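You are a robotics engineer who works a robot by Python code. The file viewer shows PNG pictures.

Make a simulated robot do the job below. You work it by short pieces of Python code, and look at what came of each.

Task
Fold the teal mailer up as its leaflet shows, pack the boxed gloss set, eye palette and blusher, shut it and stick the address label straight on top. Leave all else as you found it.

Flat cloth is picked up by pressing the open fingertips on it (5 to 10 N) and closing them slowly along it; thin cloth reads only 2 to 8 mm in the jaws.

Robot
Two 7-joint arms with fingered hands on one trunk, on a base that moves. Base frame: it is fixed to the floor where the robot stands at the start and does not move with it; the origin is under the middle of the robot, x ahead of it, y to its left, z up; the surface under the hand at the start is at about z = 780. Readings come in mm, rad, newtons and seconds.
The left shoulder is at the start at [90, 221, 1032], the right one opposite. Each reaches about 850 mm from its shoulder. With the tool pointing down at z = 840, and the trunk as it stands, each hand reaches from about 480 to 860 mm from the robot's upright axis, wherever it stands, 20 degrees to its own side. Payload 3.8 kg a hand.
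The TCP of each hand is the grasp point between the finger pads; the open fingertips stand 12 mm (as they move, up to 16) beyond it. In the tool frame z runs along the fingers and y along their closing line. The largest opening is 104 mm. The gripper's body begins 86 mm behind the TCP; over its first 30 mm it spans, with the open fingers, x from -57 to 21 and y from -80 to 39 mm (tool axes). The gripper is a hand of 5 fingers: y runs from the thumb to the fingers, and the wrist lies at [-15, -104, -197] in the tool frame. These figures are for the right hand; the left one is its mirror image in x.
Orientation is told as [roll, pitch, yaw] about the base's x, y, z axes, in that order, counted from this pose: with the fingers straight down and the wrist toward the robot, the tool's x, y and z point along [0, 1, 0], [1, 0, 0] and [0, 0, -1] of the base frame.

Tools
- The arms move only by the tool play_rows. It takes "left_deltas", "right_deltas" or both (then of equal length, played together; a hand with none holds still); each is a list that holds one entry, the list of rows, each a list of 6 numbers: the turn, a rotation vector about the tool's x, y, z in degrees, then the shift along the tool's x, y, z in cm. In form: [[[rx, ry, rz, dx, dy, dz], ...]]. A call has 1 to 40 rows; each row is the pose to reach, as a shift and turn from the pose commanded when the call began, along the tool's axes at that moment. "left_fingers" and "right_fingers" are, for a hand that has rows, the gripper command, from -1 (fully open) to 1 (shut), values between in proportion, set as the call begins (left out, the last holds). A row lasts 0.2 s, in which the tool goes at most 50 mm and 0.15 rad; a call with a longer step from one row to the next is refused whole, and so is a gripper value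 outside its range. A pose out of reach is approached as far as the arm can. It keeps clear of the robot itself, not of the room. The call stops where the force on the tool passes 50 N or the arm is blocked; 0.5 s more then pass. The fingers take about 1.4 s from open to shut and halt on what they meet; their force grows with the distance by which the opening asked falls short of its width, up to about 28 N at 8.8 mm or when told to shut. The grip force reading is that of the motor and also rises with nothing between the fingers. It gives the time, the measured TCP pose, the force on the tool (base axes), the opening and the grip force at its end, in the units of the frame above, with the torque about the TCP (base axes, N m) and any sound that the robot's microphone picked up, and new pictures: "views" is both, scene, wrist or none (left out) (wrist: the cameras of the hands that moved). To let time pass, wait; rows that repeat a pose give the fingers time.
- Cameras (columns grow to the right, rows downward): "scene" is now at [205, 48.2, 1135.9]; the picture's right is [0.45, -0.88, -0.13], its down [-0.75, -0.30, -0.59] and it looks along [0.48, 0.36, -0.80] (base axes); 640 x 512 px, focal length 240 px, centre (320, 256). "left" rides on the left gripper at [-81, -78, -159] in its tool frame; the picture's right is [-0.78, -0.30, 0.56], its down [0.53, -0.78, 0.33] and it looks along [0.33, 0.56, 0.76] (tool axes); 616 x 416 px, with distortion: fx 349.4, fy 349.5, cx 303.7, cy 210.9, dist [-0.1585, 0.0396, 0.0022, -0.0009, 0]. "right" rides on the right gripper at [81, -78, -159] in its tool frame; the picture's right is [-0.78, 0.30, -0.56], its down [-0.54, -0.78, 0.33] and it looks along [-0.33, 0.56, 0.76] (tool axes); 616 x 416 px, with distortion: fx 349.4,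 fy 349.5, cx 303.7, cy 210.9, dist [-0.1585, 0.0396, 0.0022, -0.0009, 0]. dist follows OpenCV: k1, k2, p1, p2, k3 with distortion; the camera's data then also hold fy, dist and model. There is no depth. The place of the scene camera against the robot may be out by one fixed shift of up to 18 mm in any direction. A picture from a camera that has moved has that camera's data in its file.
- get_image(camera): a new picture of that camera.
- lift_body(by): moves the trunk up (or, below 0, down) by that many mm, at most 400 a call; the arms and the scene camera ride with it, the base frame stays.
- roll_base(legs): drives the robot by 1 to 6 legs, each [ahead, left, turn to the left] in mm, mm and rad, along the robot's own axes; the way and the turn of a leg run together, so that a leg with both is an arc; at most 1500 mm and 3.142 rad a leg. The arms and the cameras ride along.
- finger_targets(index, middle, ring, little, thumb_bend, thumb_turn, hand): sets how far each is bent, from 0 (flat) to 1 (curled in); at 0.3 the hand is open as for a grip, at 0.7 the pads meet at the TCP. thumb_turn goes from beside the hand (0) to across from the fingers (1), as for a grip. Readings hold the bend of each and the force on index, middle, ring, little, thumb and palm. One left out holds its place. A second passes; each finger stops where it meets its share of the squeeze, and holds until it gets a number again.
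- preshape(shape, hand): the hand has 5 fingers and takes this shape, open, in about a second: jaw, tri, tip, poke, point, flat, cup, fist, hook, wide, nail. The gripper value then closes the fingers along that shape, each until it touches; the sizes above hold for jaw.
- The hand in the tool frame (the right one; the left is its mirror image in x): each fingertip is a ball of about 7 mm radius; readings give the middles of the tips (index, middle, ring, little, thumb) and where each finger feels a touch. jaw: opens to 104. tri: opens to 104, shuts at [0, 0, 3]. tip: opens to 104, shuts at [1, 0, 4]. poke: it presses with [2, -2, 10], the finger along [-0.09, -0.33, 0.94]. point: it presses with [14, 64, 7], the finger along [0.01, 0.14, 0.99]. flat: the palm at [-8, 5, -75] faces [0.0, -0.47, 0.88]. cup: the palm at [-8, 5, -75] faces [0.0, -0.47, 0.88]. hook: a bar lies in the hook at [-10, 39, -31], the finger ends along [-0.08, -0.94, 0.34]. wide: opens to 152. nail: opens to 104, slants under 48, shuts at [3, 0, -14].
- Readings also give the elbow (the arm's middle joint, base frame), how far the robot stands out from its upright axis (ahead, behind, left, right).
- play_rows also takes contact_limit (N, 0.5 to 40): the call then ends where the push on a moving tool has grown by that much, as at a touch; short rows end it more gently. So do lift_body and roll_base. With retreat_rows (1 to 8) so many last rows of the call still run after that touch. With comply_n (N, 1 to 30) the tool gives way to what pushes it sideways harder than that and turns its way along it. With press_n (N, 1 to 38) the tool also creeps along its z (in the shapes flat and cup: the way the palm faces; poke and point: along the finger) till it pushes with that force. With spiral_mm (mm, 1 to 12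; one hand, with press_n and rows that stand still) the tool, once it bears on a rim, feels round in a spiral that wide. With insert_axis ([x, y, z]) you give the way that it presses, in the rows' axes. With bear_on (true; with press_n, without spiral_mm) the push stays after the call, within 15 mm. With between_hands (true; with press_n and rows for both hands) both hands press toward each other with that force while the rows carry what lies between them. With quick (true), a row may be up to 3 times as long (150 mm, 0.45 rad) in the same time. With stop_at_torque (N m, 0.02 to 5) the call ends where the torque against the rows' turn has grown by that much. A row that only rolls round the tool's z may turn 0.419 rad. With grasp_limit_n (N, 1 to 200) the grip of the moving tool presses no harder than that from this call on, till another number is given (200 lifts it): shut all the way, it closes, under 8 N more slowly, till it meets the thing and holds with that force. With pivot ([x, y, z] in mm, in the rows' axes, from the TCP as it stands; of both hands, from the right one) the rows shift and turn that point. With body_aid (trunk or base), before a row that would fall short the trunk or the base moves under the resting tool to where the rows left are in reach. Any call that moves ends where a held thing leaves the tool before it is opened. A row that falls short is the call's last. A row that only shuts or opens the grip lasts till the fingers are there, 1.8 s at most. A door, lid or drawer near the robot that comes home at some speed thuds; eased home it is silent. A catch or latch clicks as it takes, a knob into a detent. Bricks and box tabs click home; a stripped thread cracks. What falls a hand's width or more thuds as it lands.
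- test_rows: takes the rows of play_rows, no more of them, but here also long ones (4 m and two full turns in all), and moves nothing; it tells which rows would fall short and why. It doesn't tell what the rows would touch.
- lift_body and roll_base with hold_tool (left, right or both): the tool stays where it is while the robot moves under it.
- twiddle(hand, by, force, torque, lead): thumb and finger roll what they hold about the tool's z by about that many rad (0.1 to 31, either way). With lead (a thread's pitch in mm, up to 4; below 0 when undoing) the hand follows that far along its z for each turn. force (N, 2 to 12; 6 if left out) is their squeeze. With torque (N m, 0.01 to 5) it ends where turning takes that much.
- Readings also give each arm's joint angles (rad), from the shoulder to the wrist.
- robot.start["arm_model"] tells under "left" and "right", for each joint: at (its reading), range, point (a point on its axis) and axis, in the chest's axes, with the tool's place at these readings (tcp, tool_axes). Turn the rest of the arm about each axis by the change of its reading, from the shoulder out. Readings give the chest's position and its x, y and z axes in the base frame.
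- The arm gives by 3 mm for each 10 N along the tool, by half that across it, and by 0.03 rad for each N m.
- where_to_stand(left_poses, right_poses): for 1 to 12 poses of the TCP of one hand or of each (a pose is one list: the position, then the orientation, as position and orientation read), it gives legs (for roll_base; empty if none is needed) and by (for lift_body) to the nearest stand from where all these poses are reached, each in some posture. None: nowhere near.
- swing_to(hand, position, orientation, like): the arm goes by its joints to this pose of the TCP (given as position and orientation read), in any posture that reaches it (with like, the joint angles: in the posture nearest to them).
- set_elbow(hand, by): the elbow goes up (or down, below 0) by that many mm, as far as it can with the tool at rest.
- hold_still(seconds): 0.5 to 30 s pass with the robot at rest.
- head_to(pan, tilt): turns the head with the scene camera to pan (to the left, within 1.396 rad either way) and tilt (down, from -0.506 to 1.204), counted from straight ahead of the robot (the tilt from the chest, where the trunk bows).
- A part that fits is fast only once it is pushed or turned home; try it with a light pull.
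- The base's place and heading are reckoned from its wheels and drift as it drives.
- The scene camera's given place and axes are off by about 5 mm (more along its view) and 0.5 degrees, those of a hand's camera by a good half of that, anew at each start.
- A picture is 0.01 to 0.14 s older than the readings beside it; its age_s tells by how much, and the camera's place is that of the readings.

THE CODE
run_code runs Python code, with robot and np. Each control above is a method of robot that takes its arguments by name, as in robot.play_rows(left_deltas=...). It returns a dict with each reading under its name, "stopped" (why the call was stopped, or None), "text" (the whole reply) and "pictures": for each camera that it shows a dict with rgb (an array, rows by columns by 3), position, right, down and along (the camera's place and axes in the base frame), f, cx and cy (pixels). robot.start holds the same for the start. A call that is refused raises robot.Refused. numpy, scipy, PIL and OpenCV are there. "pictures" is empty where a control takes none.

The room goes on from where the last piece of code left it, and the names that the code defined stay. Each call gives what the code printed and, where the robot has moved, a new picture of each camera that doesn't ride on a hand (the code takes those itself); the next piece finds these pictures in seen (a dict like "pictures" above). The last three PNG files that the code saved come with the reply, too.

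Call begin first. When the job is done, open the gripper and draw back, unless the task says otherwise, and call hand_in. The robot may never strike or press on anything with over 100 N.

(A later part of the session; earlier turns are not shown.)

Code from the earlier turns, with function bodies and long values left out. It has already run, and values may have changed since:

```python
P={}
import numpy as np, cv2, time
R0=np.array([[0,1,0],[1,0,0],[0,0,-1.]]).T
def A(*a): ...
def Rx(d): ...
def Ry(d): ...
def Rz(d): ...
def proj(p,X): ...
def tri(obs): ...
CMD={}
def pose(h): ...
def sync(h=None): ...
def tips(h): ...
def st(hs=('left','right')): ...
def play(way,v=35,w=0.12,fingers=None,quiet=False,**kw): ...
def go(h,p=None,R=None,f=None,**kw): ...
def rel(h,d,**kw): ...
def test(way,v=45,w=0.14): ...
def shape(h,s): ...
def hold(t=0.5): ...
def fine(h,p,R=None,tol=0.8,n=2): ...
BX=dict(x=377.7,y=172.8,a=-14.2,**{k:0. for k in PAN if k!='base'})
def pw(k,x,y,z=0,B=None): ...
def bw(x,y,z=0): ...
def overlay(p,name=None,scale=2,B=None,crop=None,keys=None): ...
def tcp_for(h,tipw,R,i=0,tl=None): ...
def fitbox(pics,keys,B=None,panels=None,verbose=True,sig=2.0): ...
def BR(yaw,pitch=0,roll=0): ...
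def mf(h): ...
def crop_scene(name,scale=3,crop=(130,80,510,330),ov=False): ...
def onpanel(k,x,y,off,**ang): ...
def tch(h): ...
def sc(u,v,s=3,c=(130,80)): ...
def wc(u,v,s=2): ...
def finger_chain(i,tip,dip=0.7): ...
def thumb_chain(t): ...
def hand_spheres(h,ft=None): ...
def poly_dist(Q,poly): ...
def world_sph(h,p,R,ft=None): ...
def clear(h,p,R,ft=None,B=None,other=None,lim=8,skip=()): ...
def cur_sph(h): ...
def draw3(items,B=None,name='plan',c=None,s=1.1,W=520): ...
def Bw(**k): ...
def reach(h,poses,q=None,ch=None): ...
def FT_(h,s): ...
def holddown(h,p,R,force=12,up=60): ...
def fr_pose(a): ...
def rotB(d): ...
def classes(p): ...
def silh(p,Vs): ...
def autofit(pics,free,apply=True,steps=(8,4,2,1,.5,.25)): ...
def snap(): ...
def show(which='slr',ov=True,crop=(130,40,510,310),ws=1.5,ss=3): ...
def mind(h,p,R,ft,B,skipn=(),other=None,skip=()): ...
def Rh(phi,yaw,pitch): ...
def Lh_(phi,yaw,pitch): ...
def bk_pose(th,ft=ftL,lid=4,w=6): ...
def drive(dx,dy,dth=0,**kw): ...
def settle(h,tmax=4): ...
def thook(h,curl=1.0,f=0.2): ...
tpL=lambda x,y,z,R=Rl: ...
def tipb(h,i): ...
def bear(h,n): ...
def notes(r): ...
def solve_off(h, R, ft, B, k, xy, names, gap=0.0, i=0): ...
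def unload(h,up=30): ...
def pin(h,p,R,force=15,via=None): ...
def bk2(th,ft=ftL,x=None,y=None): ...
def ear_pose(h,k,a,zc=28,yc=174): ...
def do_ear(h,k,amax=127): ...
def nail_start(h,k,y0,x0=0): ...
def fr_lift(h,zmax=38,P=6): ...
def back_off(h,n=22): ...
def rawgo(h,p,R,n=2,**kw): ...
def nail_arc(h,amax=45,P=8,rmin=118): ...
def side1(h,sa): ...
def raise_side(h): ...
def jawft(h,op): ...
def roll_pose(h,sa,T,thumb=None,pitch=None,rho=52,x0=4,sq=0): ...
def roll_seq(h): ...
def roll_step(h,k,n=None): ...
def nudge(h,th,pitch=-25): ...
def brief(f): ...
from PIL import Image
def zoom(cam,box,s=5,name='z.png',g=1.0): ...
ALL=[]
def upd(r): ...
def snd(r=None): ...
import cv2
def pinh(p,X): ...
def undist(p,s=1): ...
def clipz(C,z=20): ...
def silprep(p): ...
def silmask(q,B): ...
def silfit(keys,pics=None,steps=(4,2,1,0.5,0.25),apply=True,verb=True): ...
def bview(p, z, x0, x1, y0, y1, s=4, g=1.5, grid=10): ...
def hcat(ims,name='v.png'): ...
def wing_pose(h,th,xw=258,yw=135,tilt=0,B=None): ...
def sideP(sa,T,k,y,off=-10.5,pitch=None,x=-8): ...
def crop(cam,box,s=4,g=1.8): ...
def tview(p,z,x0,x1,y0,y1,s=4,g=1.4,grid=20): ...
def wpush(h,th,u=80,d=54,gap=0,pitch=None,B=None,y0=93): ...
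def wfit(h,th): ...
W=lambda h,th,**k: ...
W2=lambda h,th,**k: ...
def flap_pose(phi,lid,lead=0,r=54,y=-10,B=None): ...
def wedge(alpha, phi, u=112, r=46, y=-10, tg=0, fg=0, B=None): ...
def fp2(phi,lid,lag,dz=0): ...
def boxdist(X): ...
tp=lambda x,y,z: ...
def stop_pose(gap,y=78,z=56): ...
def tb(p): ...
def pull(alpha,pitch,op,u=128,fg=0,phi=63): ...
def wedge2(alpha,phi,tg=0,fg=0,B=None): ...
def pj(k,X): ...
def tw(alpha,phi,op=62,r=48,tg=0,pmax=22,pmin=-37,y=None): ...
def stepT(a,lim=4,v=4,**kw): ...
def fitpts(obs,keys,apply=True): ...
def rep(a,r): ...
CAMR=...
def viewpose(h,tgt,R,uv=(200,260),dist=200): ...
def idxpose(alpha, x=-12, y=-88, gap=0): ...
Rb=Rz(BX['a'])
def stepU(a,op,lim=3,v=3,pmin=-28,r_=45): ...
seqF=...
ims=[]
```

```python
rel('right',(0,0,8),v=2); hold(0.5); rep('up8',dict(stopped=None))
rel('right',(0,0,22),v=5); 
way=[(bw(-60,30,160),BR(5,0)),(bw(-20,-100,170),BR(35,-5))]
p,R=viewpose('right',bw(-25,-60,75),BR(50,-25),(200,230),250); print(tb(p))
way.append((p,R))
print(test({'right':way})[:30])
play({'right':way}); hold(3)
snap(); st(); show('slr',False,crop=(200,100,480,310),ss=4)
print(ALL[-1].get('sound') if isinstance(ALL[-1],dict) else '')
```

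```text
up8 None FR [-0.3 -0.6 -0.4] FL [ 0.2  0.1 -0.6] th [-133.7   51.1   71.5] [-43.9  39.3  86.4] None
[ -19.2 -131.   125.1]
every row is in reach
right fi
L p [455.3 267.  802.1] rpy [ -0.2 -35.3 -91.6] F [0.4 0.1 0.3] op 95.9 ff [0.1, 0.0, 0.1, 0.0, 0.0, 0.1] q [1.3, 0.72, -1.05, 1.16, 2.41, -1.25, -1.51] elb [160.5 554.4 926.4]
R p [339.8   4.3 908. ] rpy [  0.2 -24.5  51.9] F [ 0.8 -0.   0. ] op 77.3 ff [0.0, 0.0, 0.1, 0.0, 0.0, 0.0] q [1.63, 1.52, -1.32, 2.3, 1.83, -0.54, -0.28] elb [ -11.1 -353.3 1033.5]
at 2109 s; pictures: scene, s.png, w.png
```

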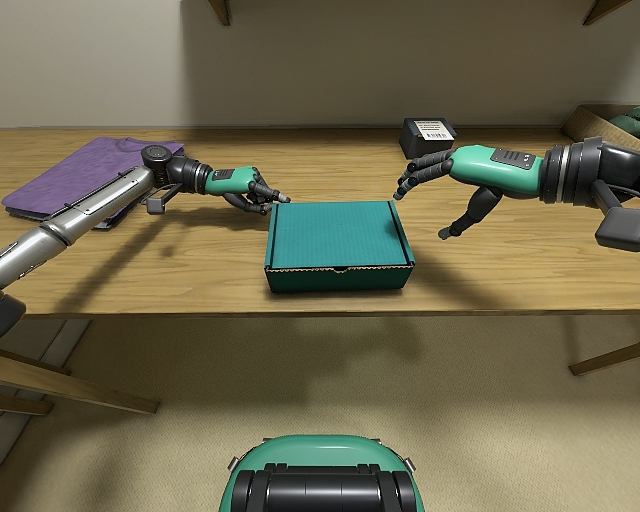

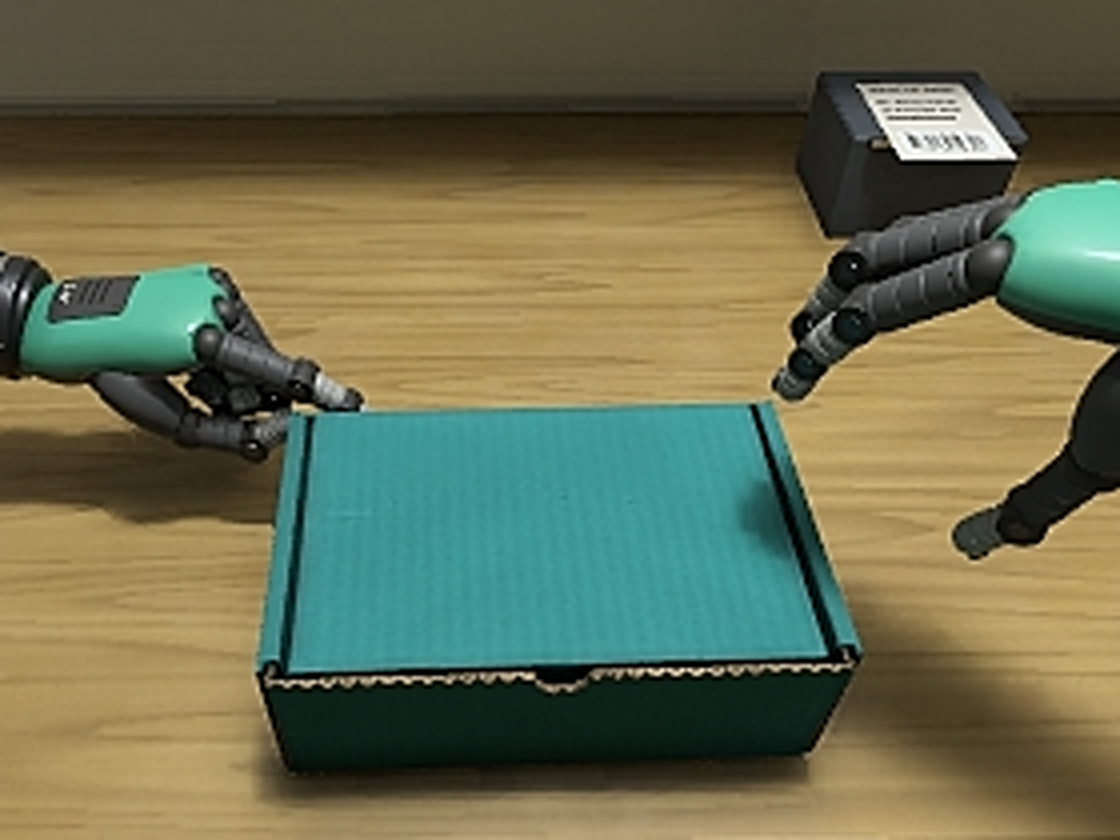

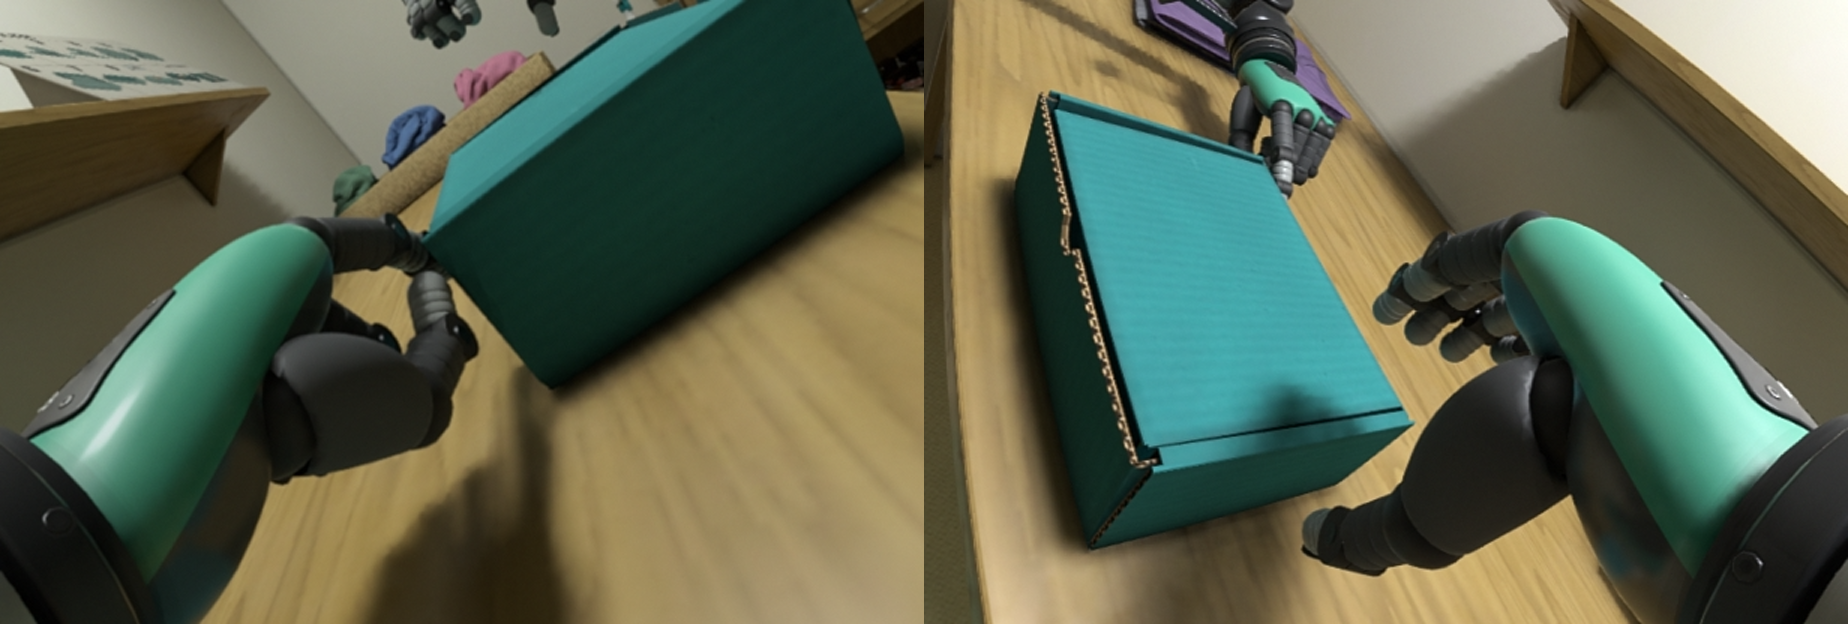

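```python
p,R=pose('left')
wayL=[(p+Rb@A(15,5,5),R),(p+Rb@A(15,50,40),R),(p+Rb@A(-20,90,110),BR(-85,-25))]
print(test({'left':wayL})[:30]); play({'left':wayL},v=20)
LT=A(715,-142,866)
for yaw,pt,uv,d in [(25,-45,(200,200),240),(10,-50,(200,220),240)]:
    p,R=viewpose('right',LT,Rz(yaw)@Ry(pt)@R0,uv,d); print(p.round(0),(p+R@CAMR['pos']).round(0),(p+R@A(-15,-104,-197)).round(0),reach('right',[(p,R)]))
snap(); hcat([crop('s',(390,100,470,170),12,1.3)],'v.png'); st()
```

```text
every row is in reach
left fin
[ 685. -224.  877.] [ 499. -222.  934.] [ 499. -328.  943.] ('0.31', [1.51, 0.53, -0.47, 0.35, 2.01, -0.8, -1.46])
[ 666. -206.  882.] [ 483. -156.  925.] [ 454. -259.  929.] ('1.09', [1.53, 0.95, -1.38, 1.13, 1.29, 0.09, 0.14])
L p [431.8 357.2 911.1] rpy [ -0.1 -25.5 -83.3] F [0.8 0.1 0.5] op 95.9 ff [0.1, 0.0, 0.0, 0.1, 0.0, 0.0] q [1.47, 1.05, -1.01, 1.46, 2.34, -1.26, -1.16] elb [112.2 622.  989.9]
R p [339.8   4.3 908. ] rpy [  0.2 -24.5  51.9] F [ 0.4 -0.5  0.5] op 77.3 ff [0.0, 0.0, 0.1, 0.1, 0.1, 0.1] q [1.63, 1.52, -1.32, 2.3, 1.83, -0.55, -0.27] elb [ -12.5 -352.6 1031.7]
at 2112 s; pictures: scene, v.png
```

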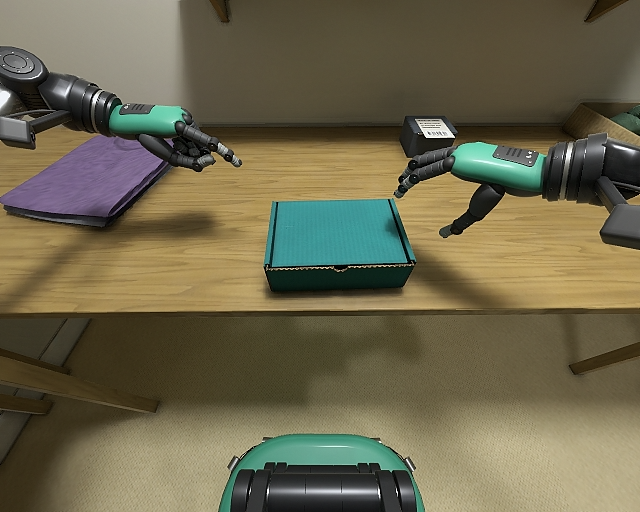

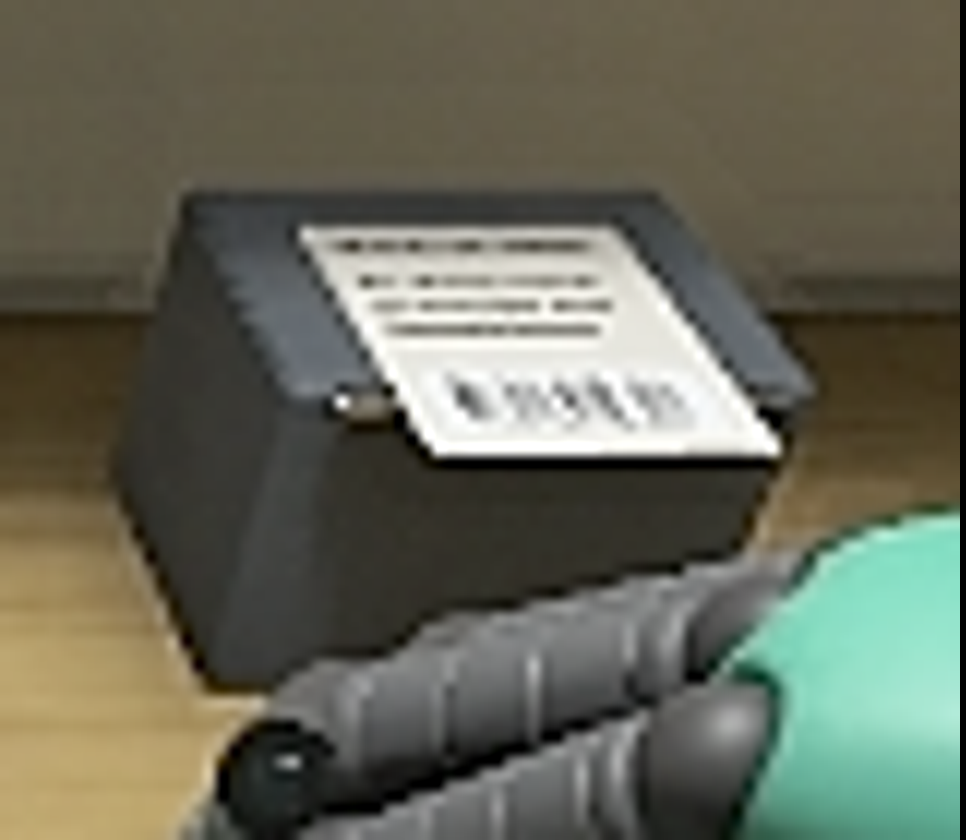

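```python
def TR(yaw,pitch=0,roll=0): return Rz(yaw)@Ry(pitch)@Rx(roll)@R0
v1=(A(640,-215,900),TR(12,-45)); v2=(A(640,-110,915),TR(0,-35))
way=[(A(400,-110,950),TR(30,-25)),(A(540,-200,930),TR(15,-38)),v1]
print(test({'right':way+[v2]})[:30])
play({'right':way},fingers={'right':1-40/52}); snap(); PL1=P['wr']; st(['right'])
go('right',*v2); snap(); PL2=P['wr']; PLs=P['s']; st(['right'])
def big(p,s=1.6,g=1.2):
    im=cv2.resize(p['rgb'],None,fx=s,fy=s,interpolation=cv2.INTER_CUBIC); return Image.fromarray(((im/255.)**(1/g)*255).astype(np.uint8))
hcat([big(PL1),big(PL2)],'v.png')
```

```text
every row is in reach
right fi
  !! right off by 5.1 mm 0.013 rad
R p [ 640.2 -218.9  896.6] rpy [ -0.2 -44.3  12.3] F [-0.5 -0.2  0.2] op 39.3 ff [0.0, 0.0, 0.1, 0.0, 0.1, 0.0] q [1.49, 1.04, -1.23, 1.24, 1.86, -0.12, -0.47] elb [ 105.6 -299.5  981.8]
R p [ 640.4 -108.8  916.7] rpy [  0.5 -35.   -0.7] F [ 1.2  0.7 -0.9] op 39.3 ff [0.0, 0.0, 0.1, 0.1, 0.0, 0.0] q [1.16, 0.62, -0.54, 1.48, 0.38, -0.84, 0.5] elb [ 149.4 -221.3  898.2]
Traceback (most recent call last):
  File "code207", line 9, in <module>
    hcat([big(PL1),big(PL2)],'v.png')
    ~~~~^^^^^^^^^^^^^^^^^^^^^^^^^^^^^
  File "code108", line 21, in hcat
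    H=max(i.shape[0] for i in ims)
  File "code108", line 21, in <genexpr>
    H=max(i.shape[0] for i in ims)
          ^^^^^^^
AttributeError: 'Image' object has no attribute 'shape'. Did you mean: 'save'?
at 2117 s; pictures: scene
```

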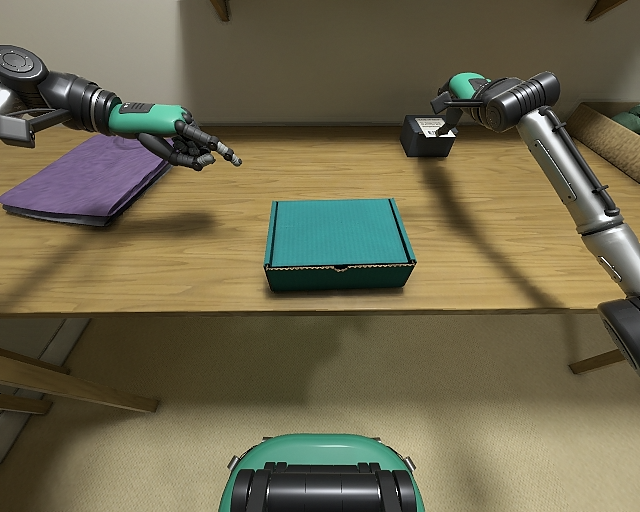

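```python
def big(p,s=1.6,g=1.2):
    im=cv2.resize(p['rgb'],None,fx=s,fy=s,interpolation=cv2.INTER_CUBIC); return ((im/255.)**(1/g)*255).astype(np.uint8)
hcat([big(PL1,1.5),big(PL2,1.5)],'v.png')
```

```text
at 2117 s; pictures: v.png
```

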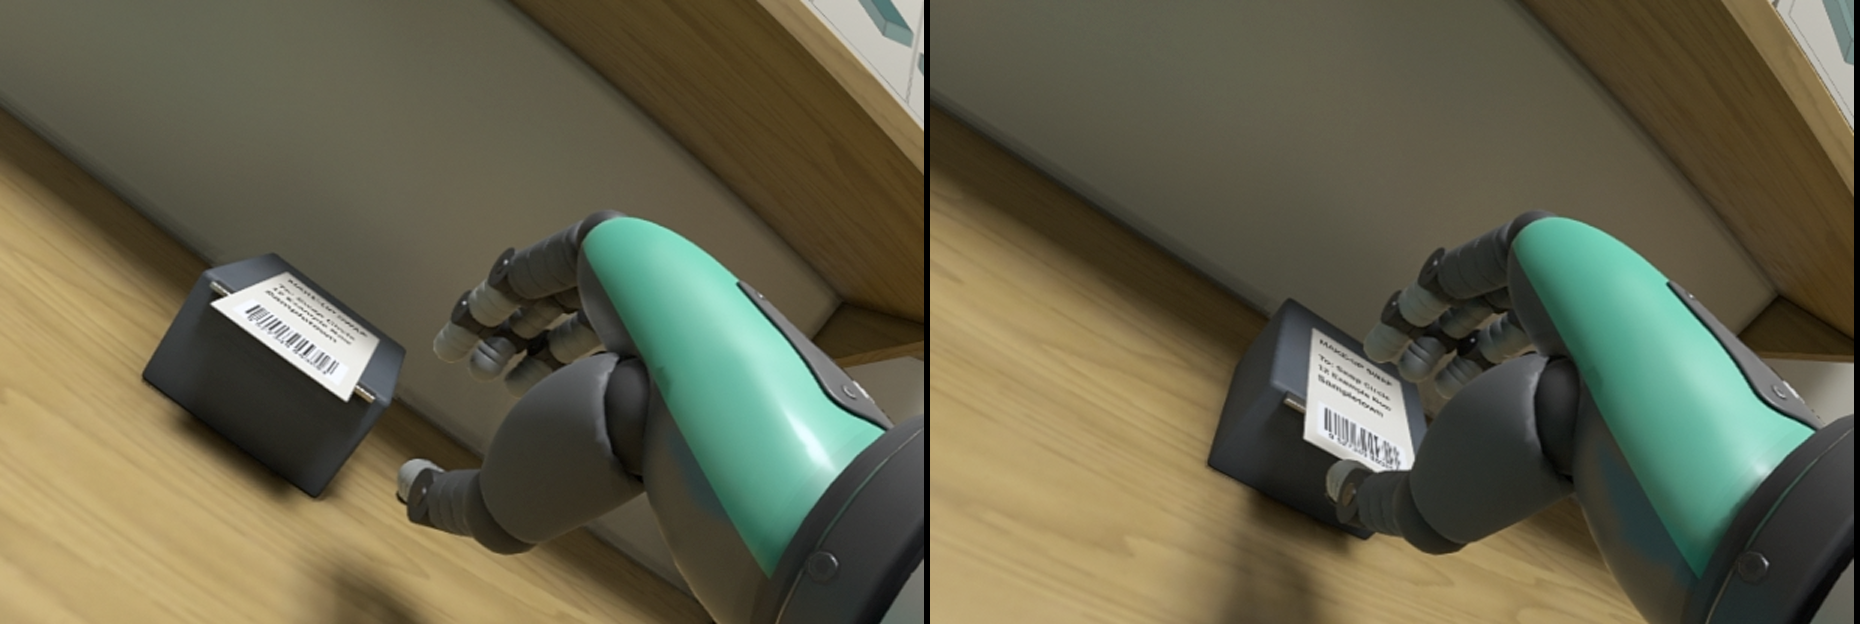

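```python
v3=(A(715,-175,935),TR(5,-15))
print(test({'right':[(A(660,-150,945),TR(3,-25)),v3]})[:30])
play({'right':[(A(660,-150,945),TR(3,-25)),v3]}); snap(); PL3=P['wr']; st(['right'])
def cr(p,box,s=5,g=1.2):
    x0,y0,x1,y1=box; im=cv2.resize(p['rgb'][y0:y1,x0:x1],None,fx=s,fy=s,interpolation=cv2.INTER_CUBIC); return ((im/255.)**(1/g)*255).astype(np.uint8)
hcat([cr(PL1,(90,160,280,340)),cr(PL2,(180,190,350,370))],'v.png'); hcat([big(PL3,2)],'w.png')
```

```text
right hand would fall short: r
  >> right hand out of reach, approached as far as the arm can: row 4 (row 4: the arm is stretched; short by 11.0 mm and 0.035 rad)
  !! right off by 10.3 mm 0.037 rad
R p [ 706.4 -169.4  934.4] rpy [  0.2 -17.1   4.5] F [-0.3 -0.2 -0.5] op 39.3 ff [0.0, 0.0, 0.0, 0.1, 0.0, 0.0] q [1.88, 0.26, -0.59, 0.15, 0.89, -0.82, -0.36] elb [ 232.5 -121.7 1068.9]
at 2119 s; pictures: scene, v.png, w.png
```

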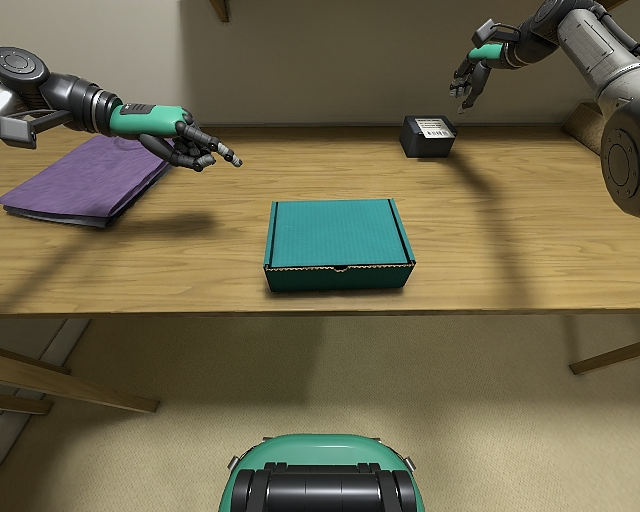

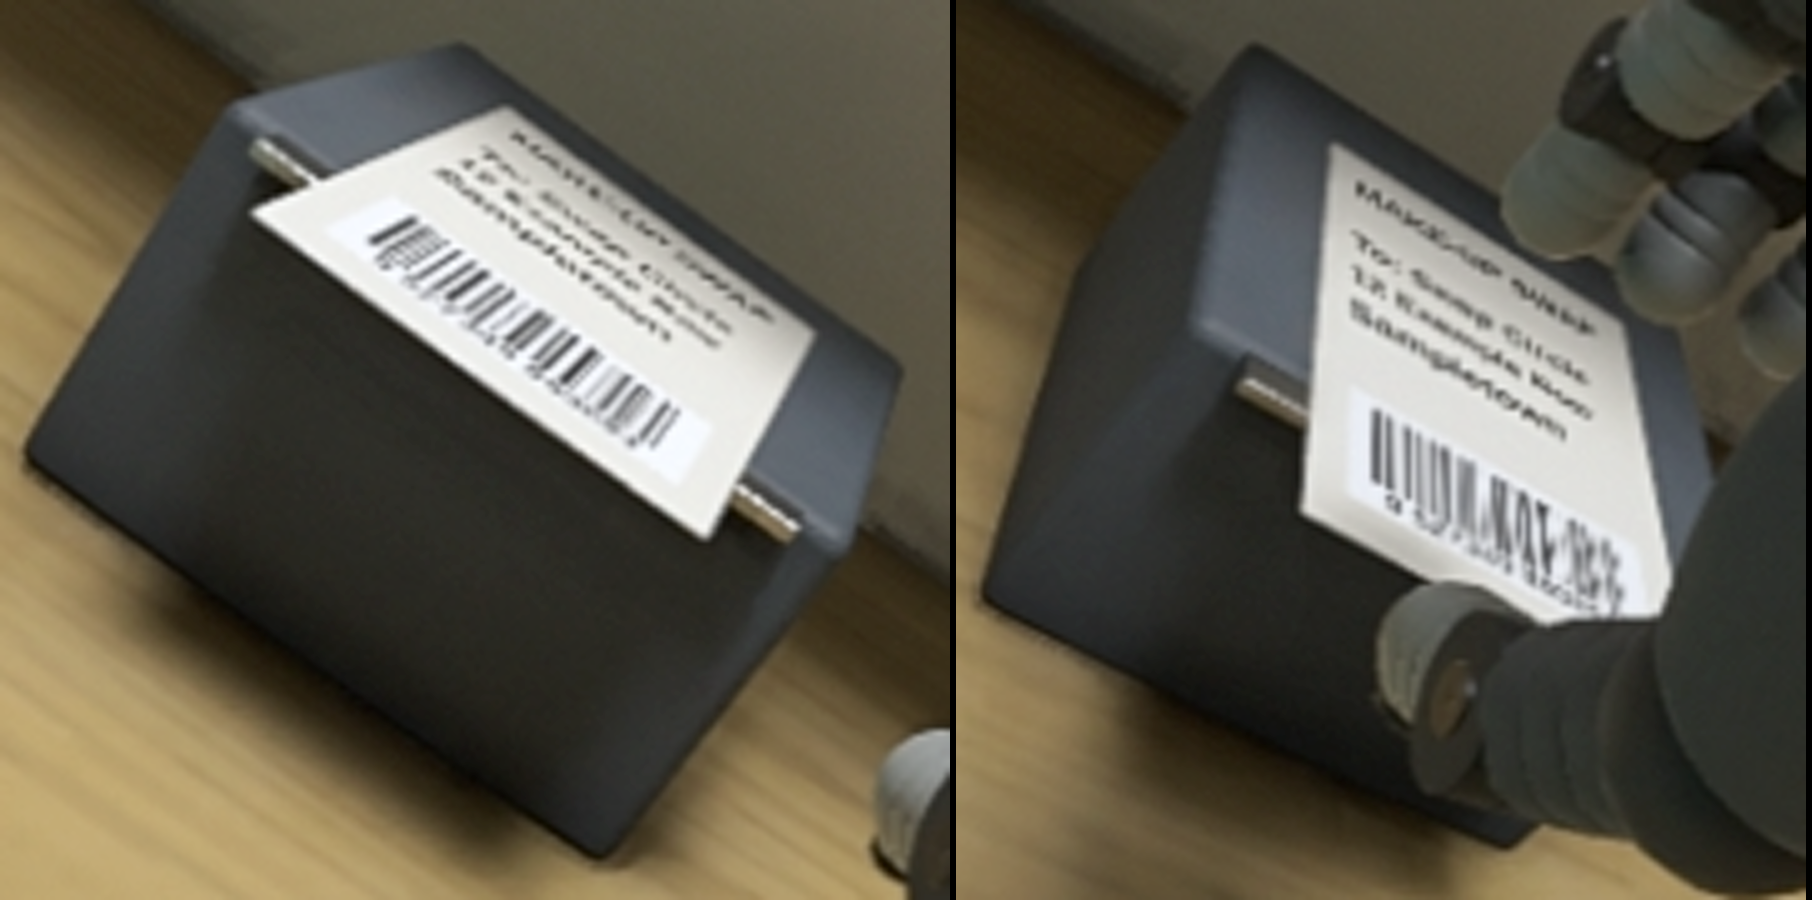

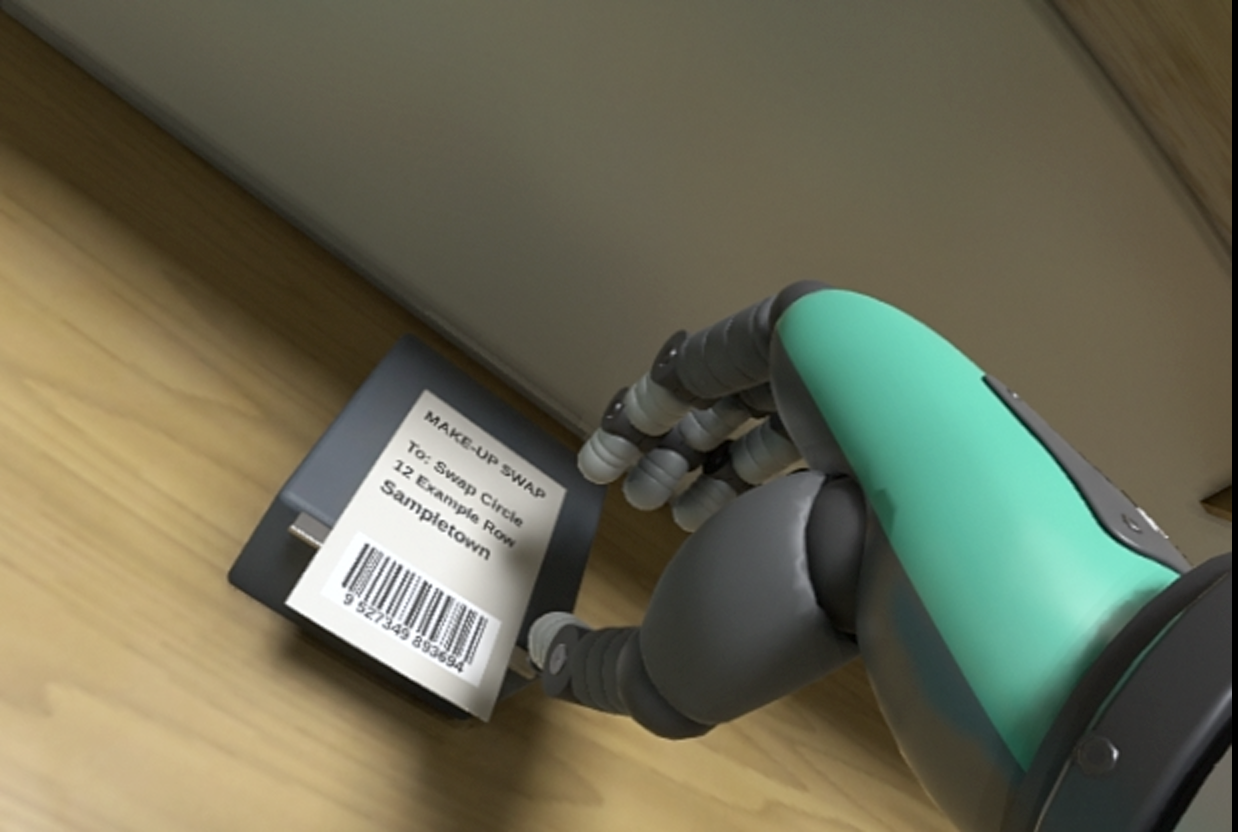

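```python
def u1(x,y): return (90+x/5-0.4,160+y/5-0.4)
def u2(x,y): return (180+(x-956)/5-0.4,190+y/5-0.4)
def u3(x,y): return (x/2-0.25,y/2-0.25)
pts={'NL':[(PL1,u1(251,211)),(PL2,u2(1301,511)),(PL3,u3(286,602))],
'NR':[(PL1,u1(708,540)),(PL3,u3(488,721))],
'FL':[(PL1,u1(507,105)),(PL2,u2(1332,142)),(PL3,u3(426,390))],
'FR':[(PL1,u1(817,333)),(PL2,u2(1620,315)),(PL3,u3(567,488))],
'barL':[(PL1,u1(253,148)),(PL2,u2(1240,385)),(PL3,u3(291,529))],
'barR':[(PL1,u1(795,535)),(PL3,u3(528,678))],
'botL':[(PL1,u1(25,455)),(PL2,u2(985,595)),(PL3,u3(229,578))],
'topL':[(PL1,u1(232,110)),(PL2,u2(1197,325)),(PL3,u3(281,495))]}
LB={}
for k,o in pts.items():
    X=tri(o); X=X[0] if isinstance(X,tuple) else X
    LB[k]=np.array(X); print(k,np.round(X,1),[np.round(np.array(proj(p,X)).ravel()-uv,1) for p,uv in o])
for a,b in [('NL','NR'),('FL','FR'),('NL','FL'),('NR','FR')]:
    d=LB[b]-LB[a]; print(a,b,np.linalg.norm(d).round(1),np.degrees(np.arctan2(d[1],d[0])).round(1),d.round(1))
```

```text
NL [ 687.3 -115.   856.6] [array([-0.1,  0.8]), array([ 0.5, -1.1]), array([-0.6,  0.5])]
NR [ 687.2 -191.9  857.5] [array([0., 0.]), array([-0., -0.])]
FL [ 802.  -115.   857.2] [array([-0.1,  0.7]), array([ 0.7, -0.6]), array([-0.8, -0.1])]
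FR [ 804.6 -191.8  856.9] [array([-0.1,  0.3]), array([0.6, 0.2]), array([-0.5, -0.6])]
barL [ 711.7 -103.4  854.4] [array([-0.1,  0.7]), array([ 0.5, -0.8]), array([-0.7,  0.2])]
barR [ 710.7 -203.   855.9] [array([-0.9, -0.1]), array([0.9, 0.2])]
botL [721.8 -94.8 782.4] [array([-0.2,  0.3]), array([ 0.1, -0.7]), array([-0.1,  0.4])]
topL [721.3 -94.4 853.6] [array([-0.2,  0.3]), array([ 0.2, -0.5]), array([-0.2,  0.2])]
NL NR 76.9 -90.1 [ -0.1 -76.9   0.9]
FL FR 76.9 -88.1 [  2.6 -76.9  -0.3]
NL FL 114.8 0.0 [114.8   0.    0.6]
NR FR 117.4 0.0 [117.4   0.1  -0.6]
at 2119 s; pictures: none, as the robot has not moved
```

```python
RG=TR(0,-60)
G=A(702,-153.4,857)
way=[(A(670,-175,935),TR(3,-28)),(A(640,-175,915),TR(0,-42)),(A(635,-160,885),TR(0,-55))]
print(test({'right':way+[(G+A(-50,0,8),RG),(G,RG)]})[:30])
play({'right':way}); st(['right'])
shape('right','tri'); go('right',CMD['right'][0],CMD['right'][1],f=1-26/52); settle('right')
p,R=pose('right'); print(((tips('right')-p)@R).round(1)); st(['right'])
print(reach('right',[(G+A(-50,0,8),RG),(G,RG),(G+A(-30,0,30),RG)]))
```

```text
every row is in reach
right fi
  !! right off by 4.1 mm 0.010 rad
R p [ 634.4 -163.6  886.8] rpy [ -0.6 -54.5   0.6] F [ 0.1 -0.  -1.2] op 39.3 ff [0.1, 0.1, 0.0, 0.0, 0.1, 0.0] q [0.82, 0.58, -0.26, 1.5, 0.11, -0.34, 0.52] elb [  96.6 -215.8  834.8]
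[[  8.6  19.7   4. ]
 [ -9.2  19.7   4.5]
 [-25.   -6.7 -55.3]
 [-35.6  -8.6 -61.1]
 [ -0.2 -21.1   3.2]]
R p [ 634.6 -163.5  886.4] rpy [ -0.7 -54.5   0.6] F [-1.  -0.4 -0.5] op 25.8 ff [0.0, 0.0, 0.1, 0.0, 0.0, 0.0] q [0.82, 0.58, -0.26, 1.5, 0.12, -0.34, 0.52] elb [  96.6 -215.8  834.8]
('0.83 0.76 0.85', [0.91, 0.44, -0.25, 1.28, -0.03, -0.16, 0.54])
at 2125 s; pictures: scene
```

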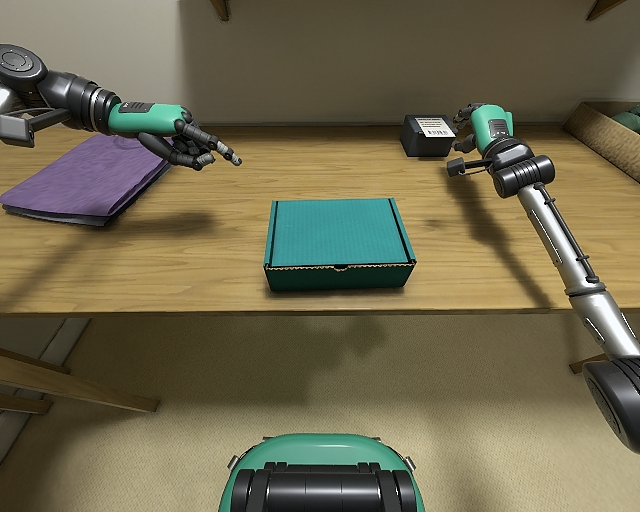

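```python
r=robot.set_elbow(hand='right',by=110); upd(r); sync('right'); st(['right'])
pg=G-RG@A(0,0,3.6)
go('right',pg+A(-45,0,5),RG,v=15); go('right',pg+A(-28,0,0),RG,v=8); fine('right',pg+A(-28,0,0),RG); st(['right'])
print(tips('right').round(1))
snap(); p=P['wr']; im=p['rgb'].copy()
im=cr(p,(170,150,420,400),4)
def mark(im,p,X,box,s,col=(255,0,0),rad=4):
    uv=np.array(proj(p,X)).ravel(); cv2.circle(im,(int((uv[0]-box[0]+0.5)*s),int((uv[1]-box[1]+0.5)*s)),rad,col,1)
for k in ['NL','NR','FL','FR','barL']: mark(im,p,LB[k],(170,150),4)
for t in tips('right')[[0,1,4]]: mark(im,p,t,(170,150),4,(0,255,0))
hcat([im],'v.png')
```

```text
R p [ 635.3 -161.9  885.3] rpy [ -0.7 -54.5   0.6] F [0.2 0.4 0.1] op 25.8 ff [0.0, 0.1, 0.0, 0.0, 0.0, 0.0] q [1.28, 0.98, -1.12, 1.49, -0.5, -0.45, 1.77] elb [ 104.4 -289.2  944.9]
R p [ 670.5 -152.7  858.2] rpy [ -0.1 -60.1  -0.1] F [-0.1  0.7  0. ] op 25.6 ff [0.0, 0.0, 0.1, 0.0, 0.0, 0.0] q [1.17, 0.78, -0.98, 1.24, -1.01, -0.39, 2.11] elb [ 130.6 -246.9  907.9]
[[ 683.8 -144.2  873.3]
 [ 684.2 -162.   873. ]
 [ 619.2 -177.6  880. ]
 [ 613.2 -188.2  881.2]
 [ 662.8 -152.9  838.3]]
at 2130 s; pictures: scene, v.png
```

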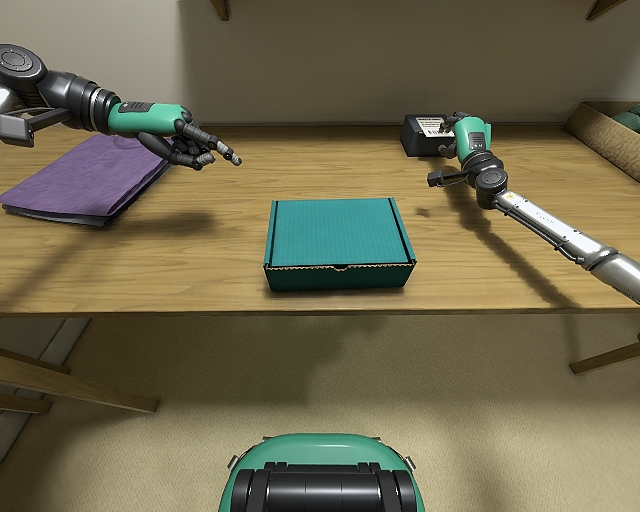

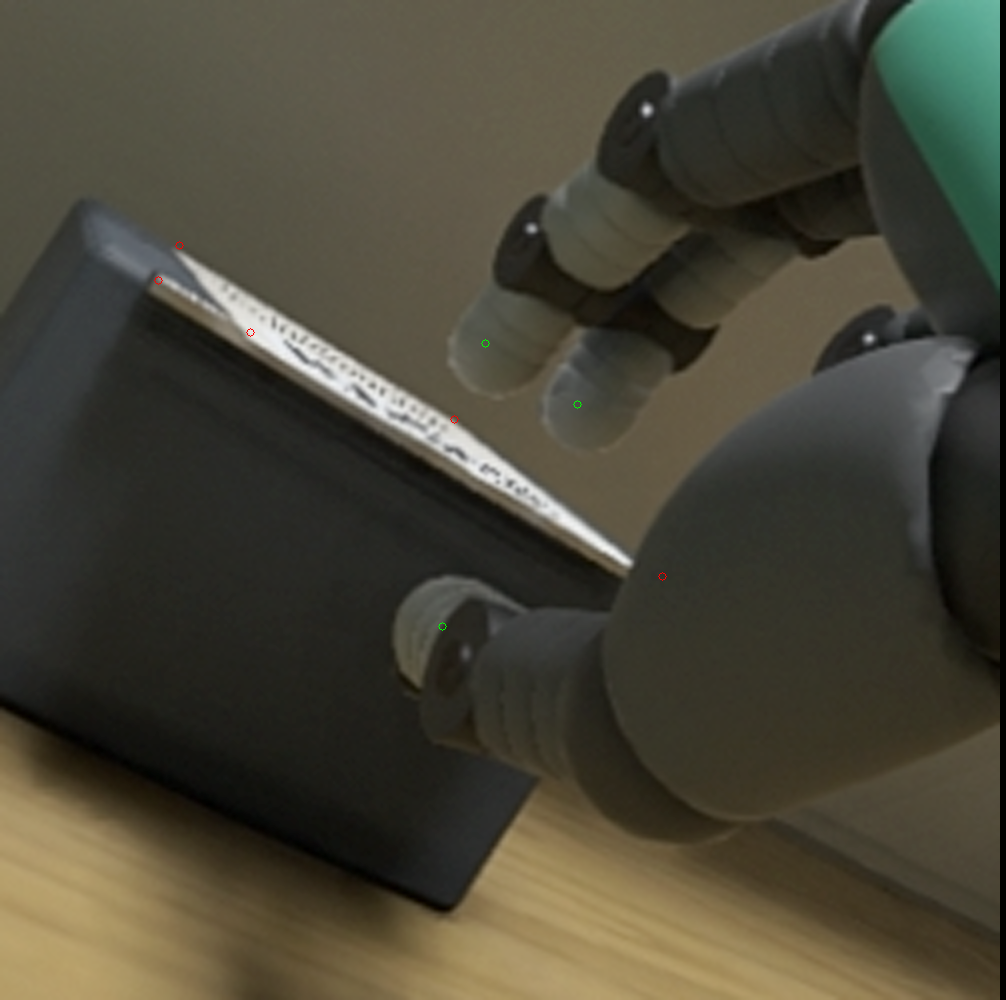

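```python
r=go('right',pg,RG,v=4,contact_limit=1.5); print(r['stopped']); fine('right',pg,RG)
go('right',CMD['right'][0],RG,f=1-12/52,grasp_limit_n=6); settle('right'); print(tips('right').round(1),tch('right'))
snap(); i1=cr(P['wr'],(170,150,420,400),3)
go('right',CMD['right'][0],RG,f=1,grasp_limit_n=6); settle('right'); print(tips('right').round(1),tch('right')); st(['right']); print(mf('right'))
snap(); i2=cr(P['wr'],(170,150,420,400),3); hcat([i1,i2],'v.png')
```

```text
None
[[ 709.1 -145.5  870. ]
 [ 710.  -163.9  870. ]
 [ 648.7 -180.   882.4]
 [ 642.4 -191.2  884.5]
 [ 694.9 -154.1  847.4]] None
[[ 703.5 -144.2  864.6]
 [ 703.9 -162.1  864. ]
 [ 639.3 -178.3  890.2]
 [ 634.  -190.6  891.4]
 [ 695.1 -152.7  851.8]] [[8.8, -0.3, 5.9], [-4.5, 2.1, 10.2], None, None, [-0.1, -7.1, -7.1]]
R p [ 697.9 -153.1  861. ] rpy [  0.6 -60.2  -0.2] F [0.  0.5 0. ] op 2.9 ff [1.1, 4.9, 0.0, 0.0, 5.0, 0.1] q [1.22, 0.67, -0.94, 1.06, -1.2, -0.31, 2.25] elb [ 150.6 -223.5  906. ]
[ 0.1 -0.   1.1]
at 2139 s; pictures: scene, v.png
```

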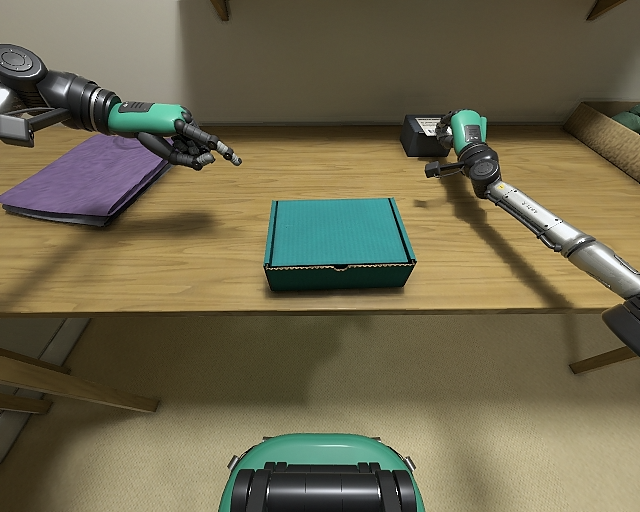

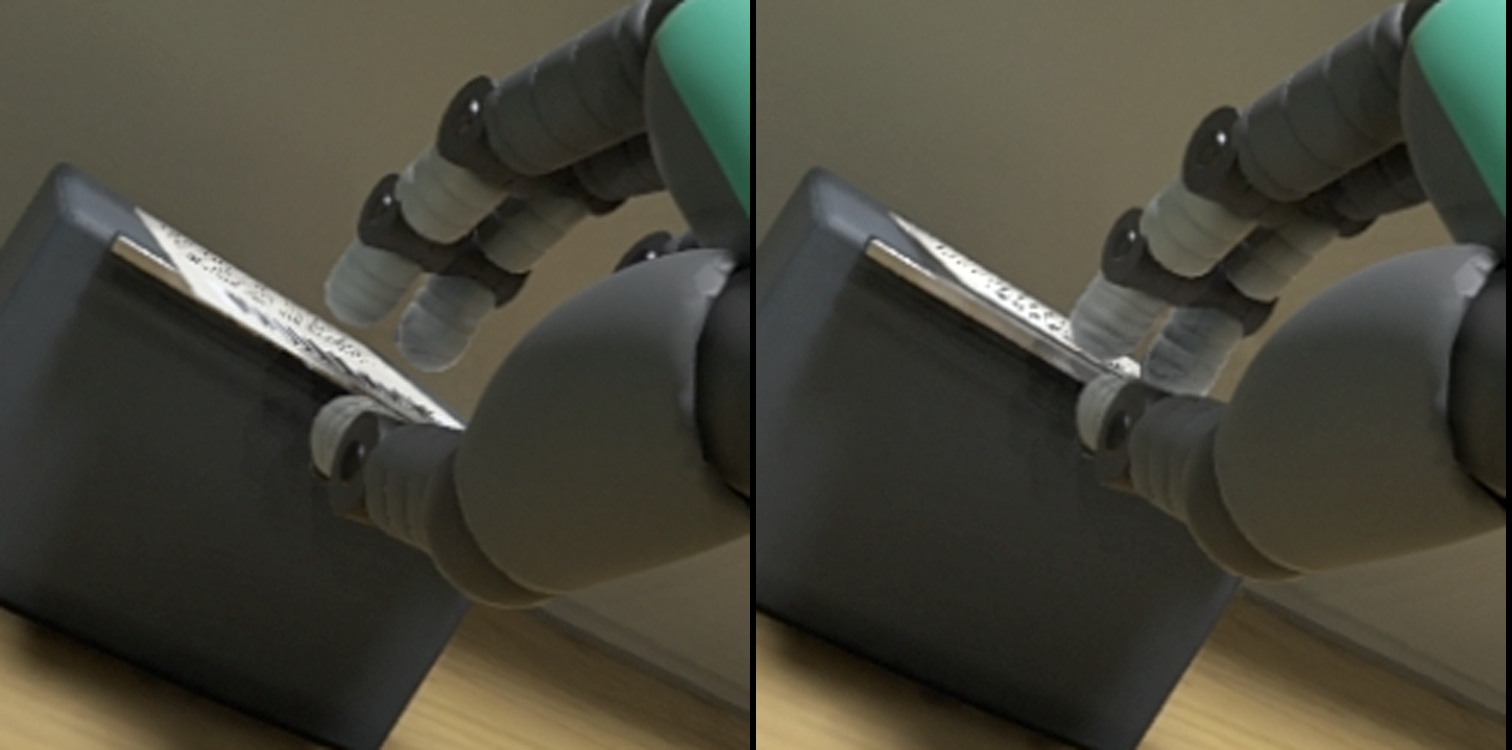

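```python
ims=[]
for d in [(0,0,6),(1,0,8),(1,0,10)]:
    r=rel('right',d,v=2,contact_limit=3); hold(0.5)
    print(r['stopped'],mf('right').round(1),tch('right')); st(['right'])
    snap(); ims.append(cr(P['wr'],(170,150,420,400),2.5))
    if r['stopped']: break
hcat(ims,'v.png'); hcat([crop('s',(390,90,490,170),10,1.3)],'w.png')
```

```text
None [ 0.4 -0.3  0.7] [[7.5, -0.1, 5.5], [-6.5, 1.2, 8.2], None, None, [0.3, -4.7, -5.3]]
R p [ 699.  -153.7  866.5] rpy [  0.5 -60.   -0.2] F [-0.  -0.5  1.3] op 2.8 ff [1.1, 3.4, 0.1, 0.0, 3.9, 0.1] q [1.23, 0.67, -0.94, 1.07, -1.15, -0.3, 2.2] elb [ 151.7 -222.4  904.7]
None [ 0.  -0.4  0.2] [[8.9, -0.4, 5.4], [-9.0, 0.5, 4.9], None, None, [0.3, -2.6, -1.4]]
R p [ 700.  -152.9  873.6] rpy [  0.5 -60.   -0.2] F [ 0.5  0.2 -0.1] op 2.6 ff [1.3, 2.3, 0.0, 0.0, 3.3, 0.0] q [1.24, 0.68, -0.94, 1.08, -1.09, -0.3, 2.16] elb [ 154.3 -228.7  908.4]
None [-0.2  0.2  0.1] [[8.9, -0.5, 5.4], [-10.0, -1.4, 4.1], None, None, [-0.4, -2.0, -0.4]]
R p [ 700.2 -154.3  884.2] rpy [  0.6 -60.   -0.2] F [0.8 0.4 0.3] op 2.4 ff [1.2, 1.9, 0.0, 0.1, 3.0, 0.0] q [1.26, 0.69, -0.96, 1.1, -1.02, -0.3, 2.1] elb [ 153.9 -231.   913.5]
at 2146 s; pictures: scene, v.png, w.png
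```

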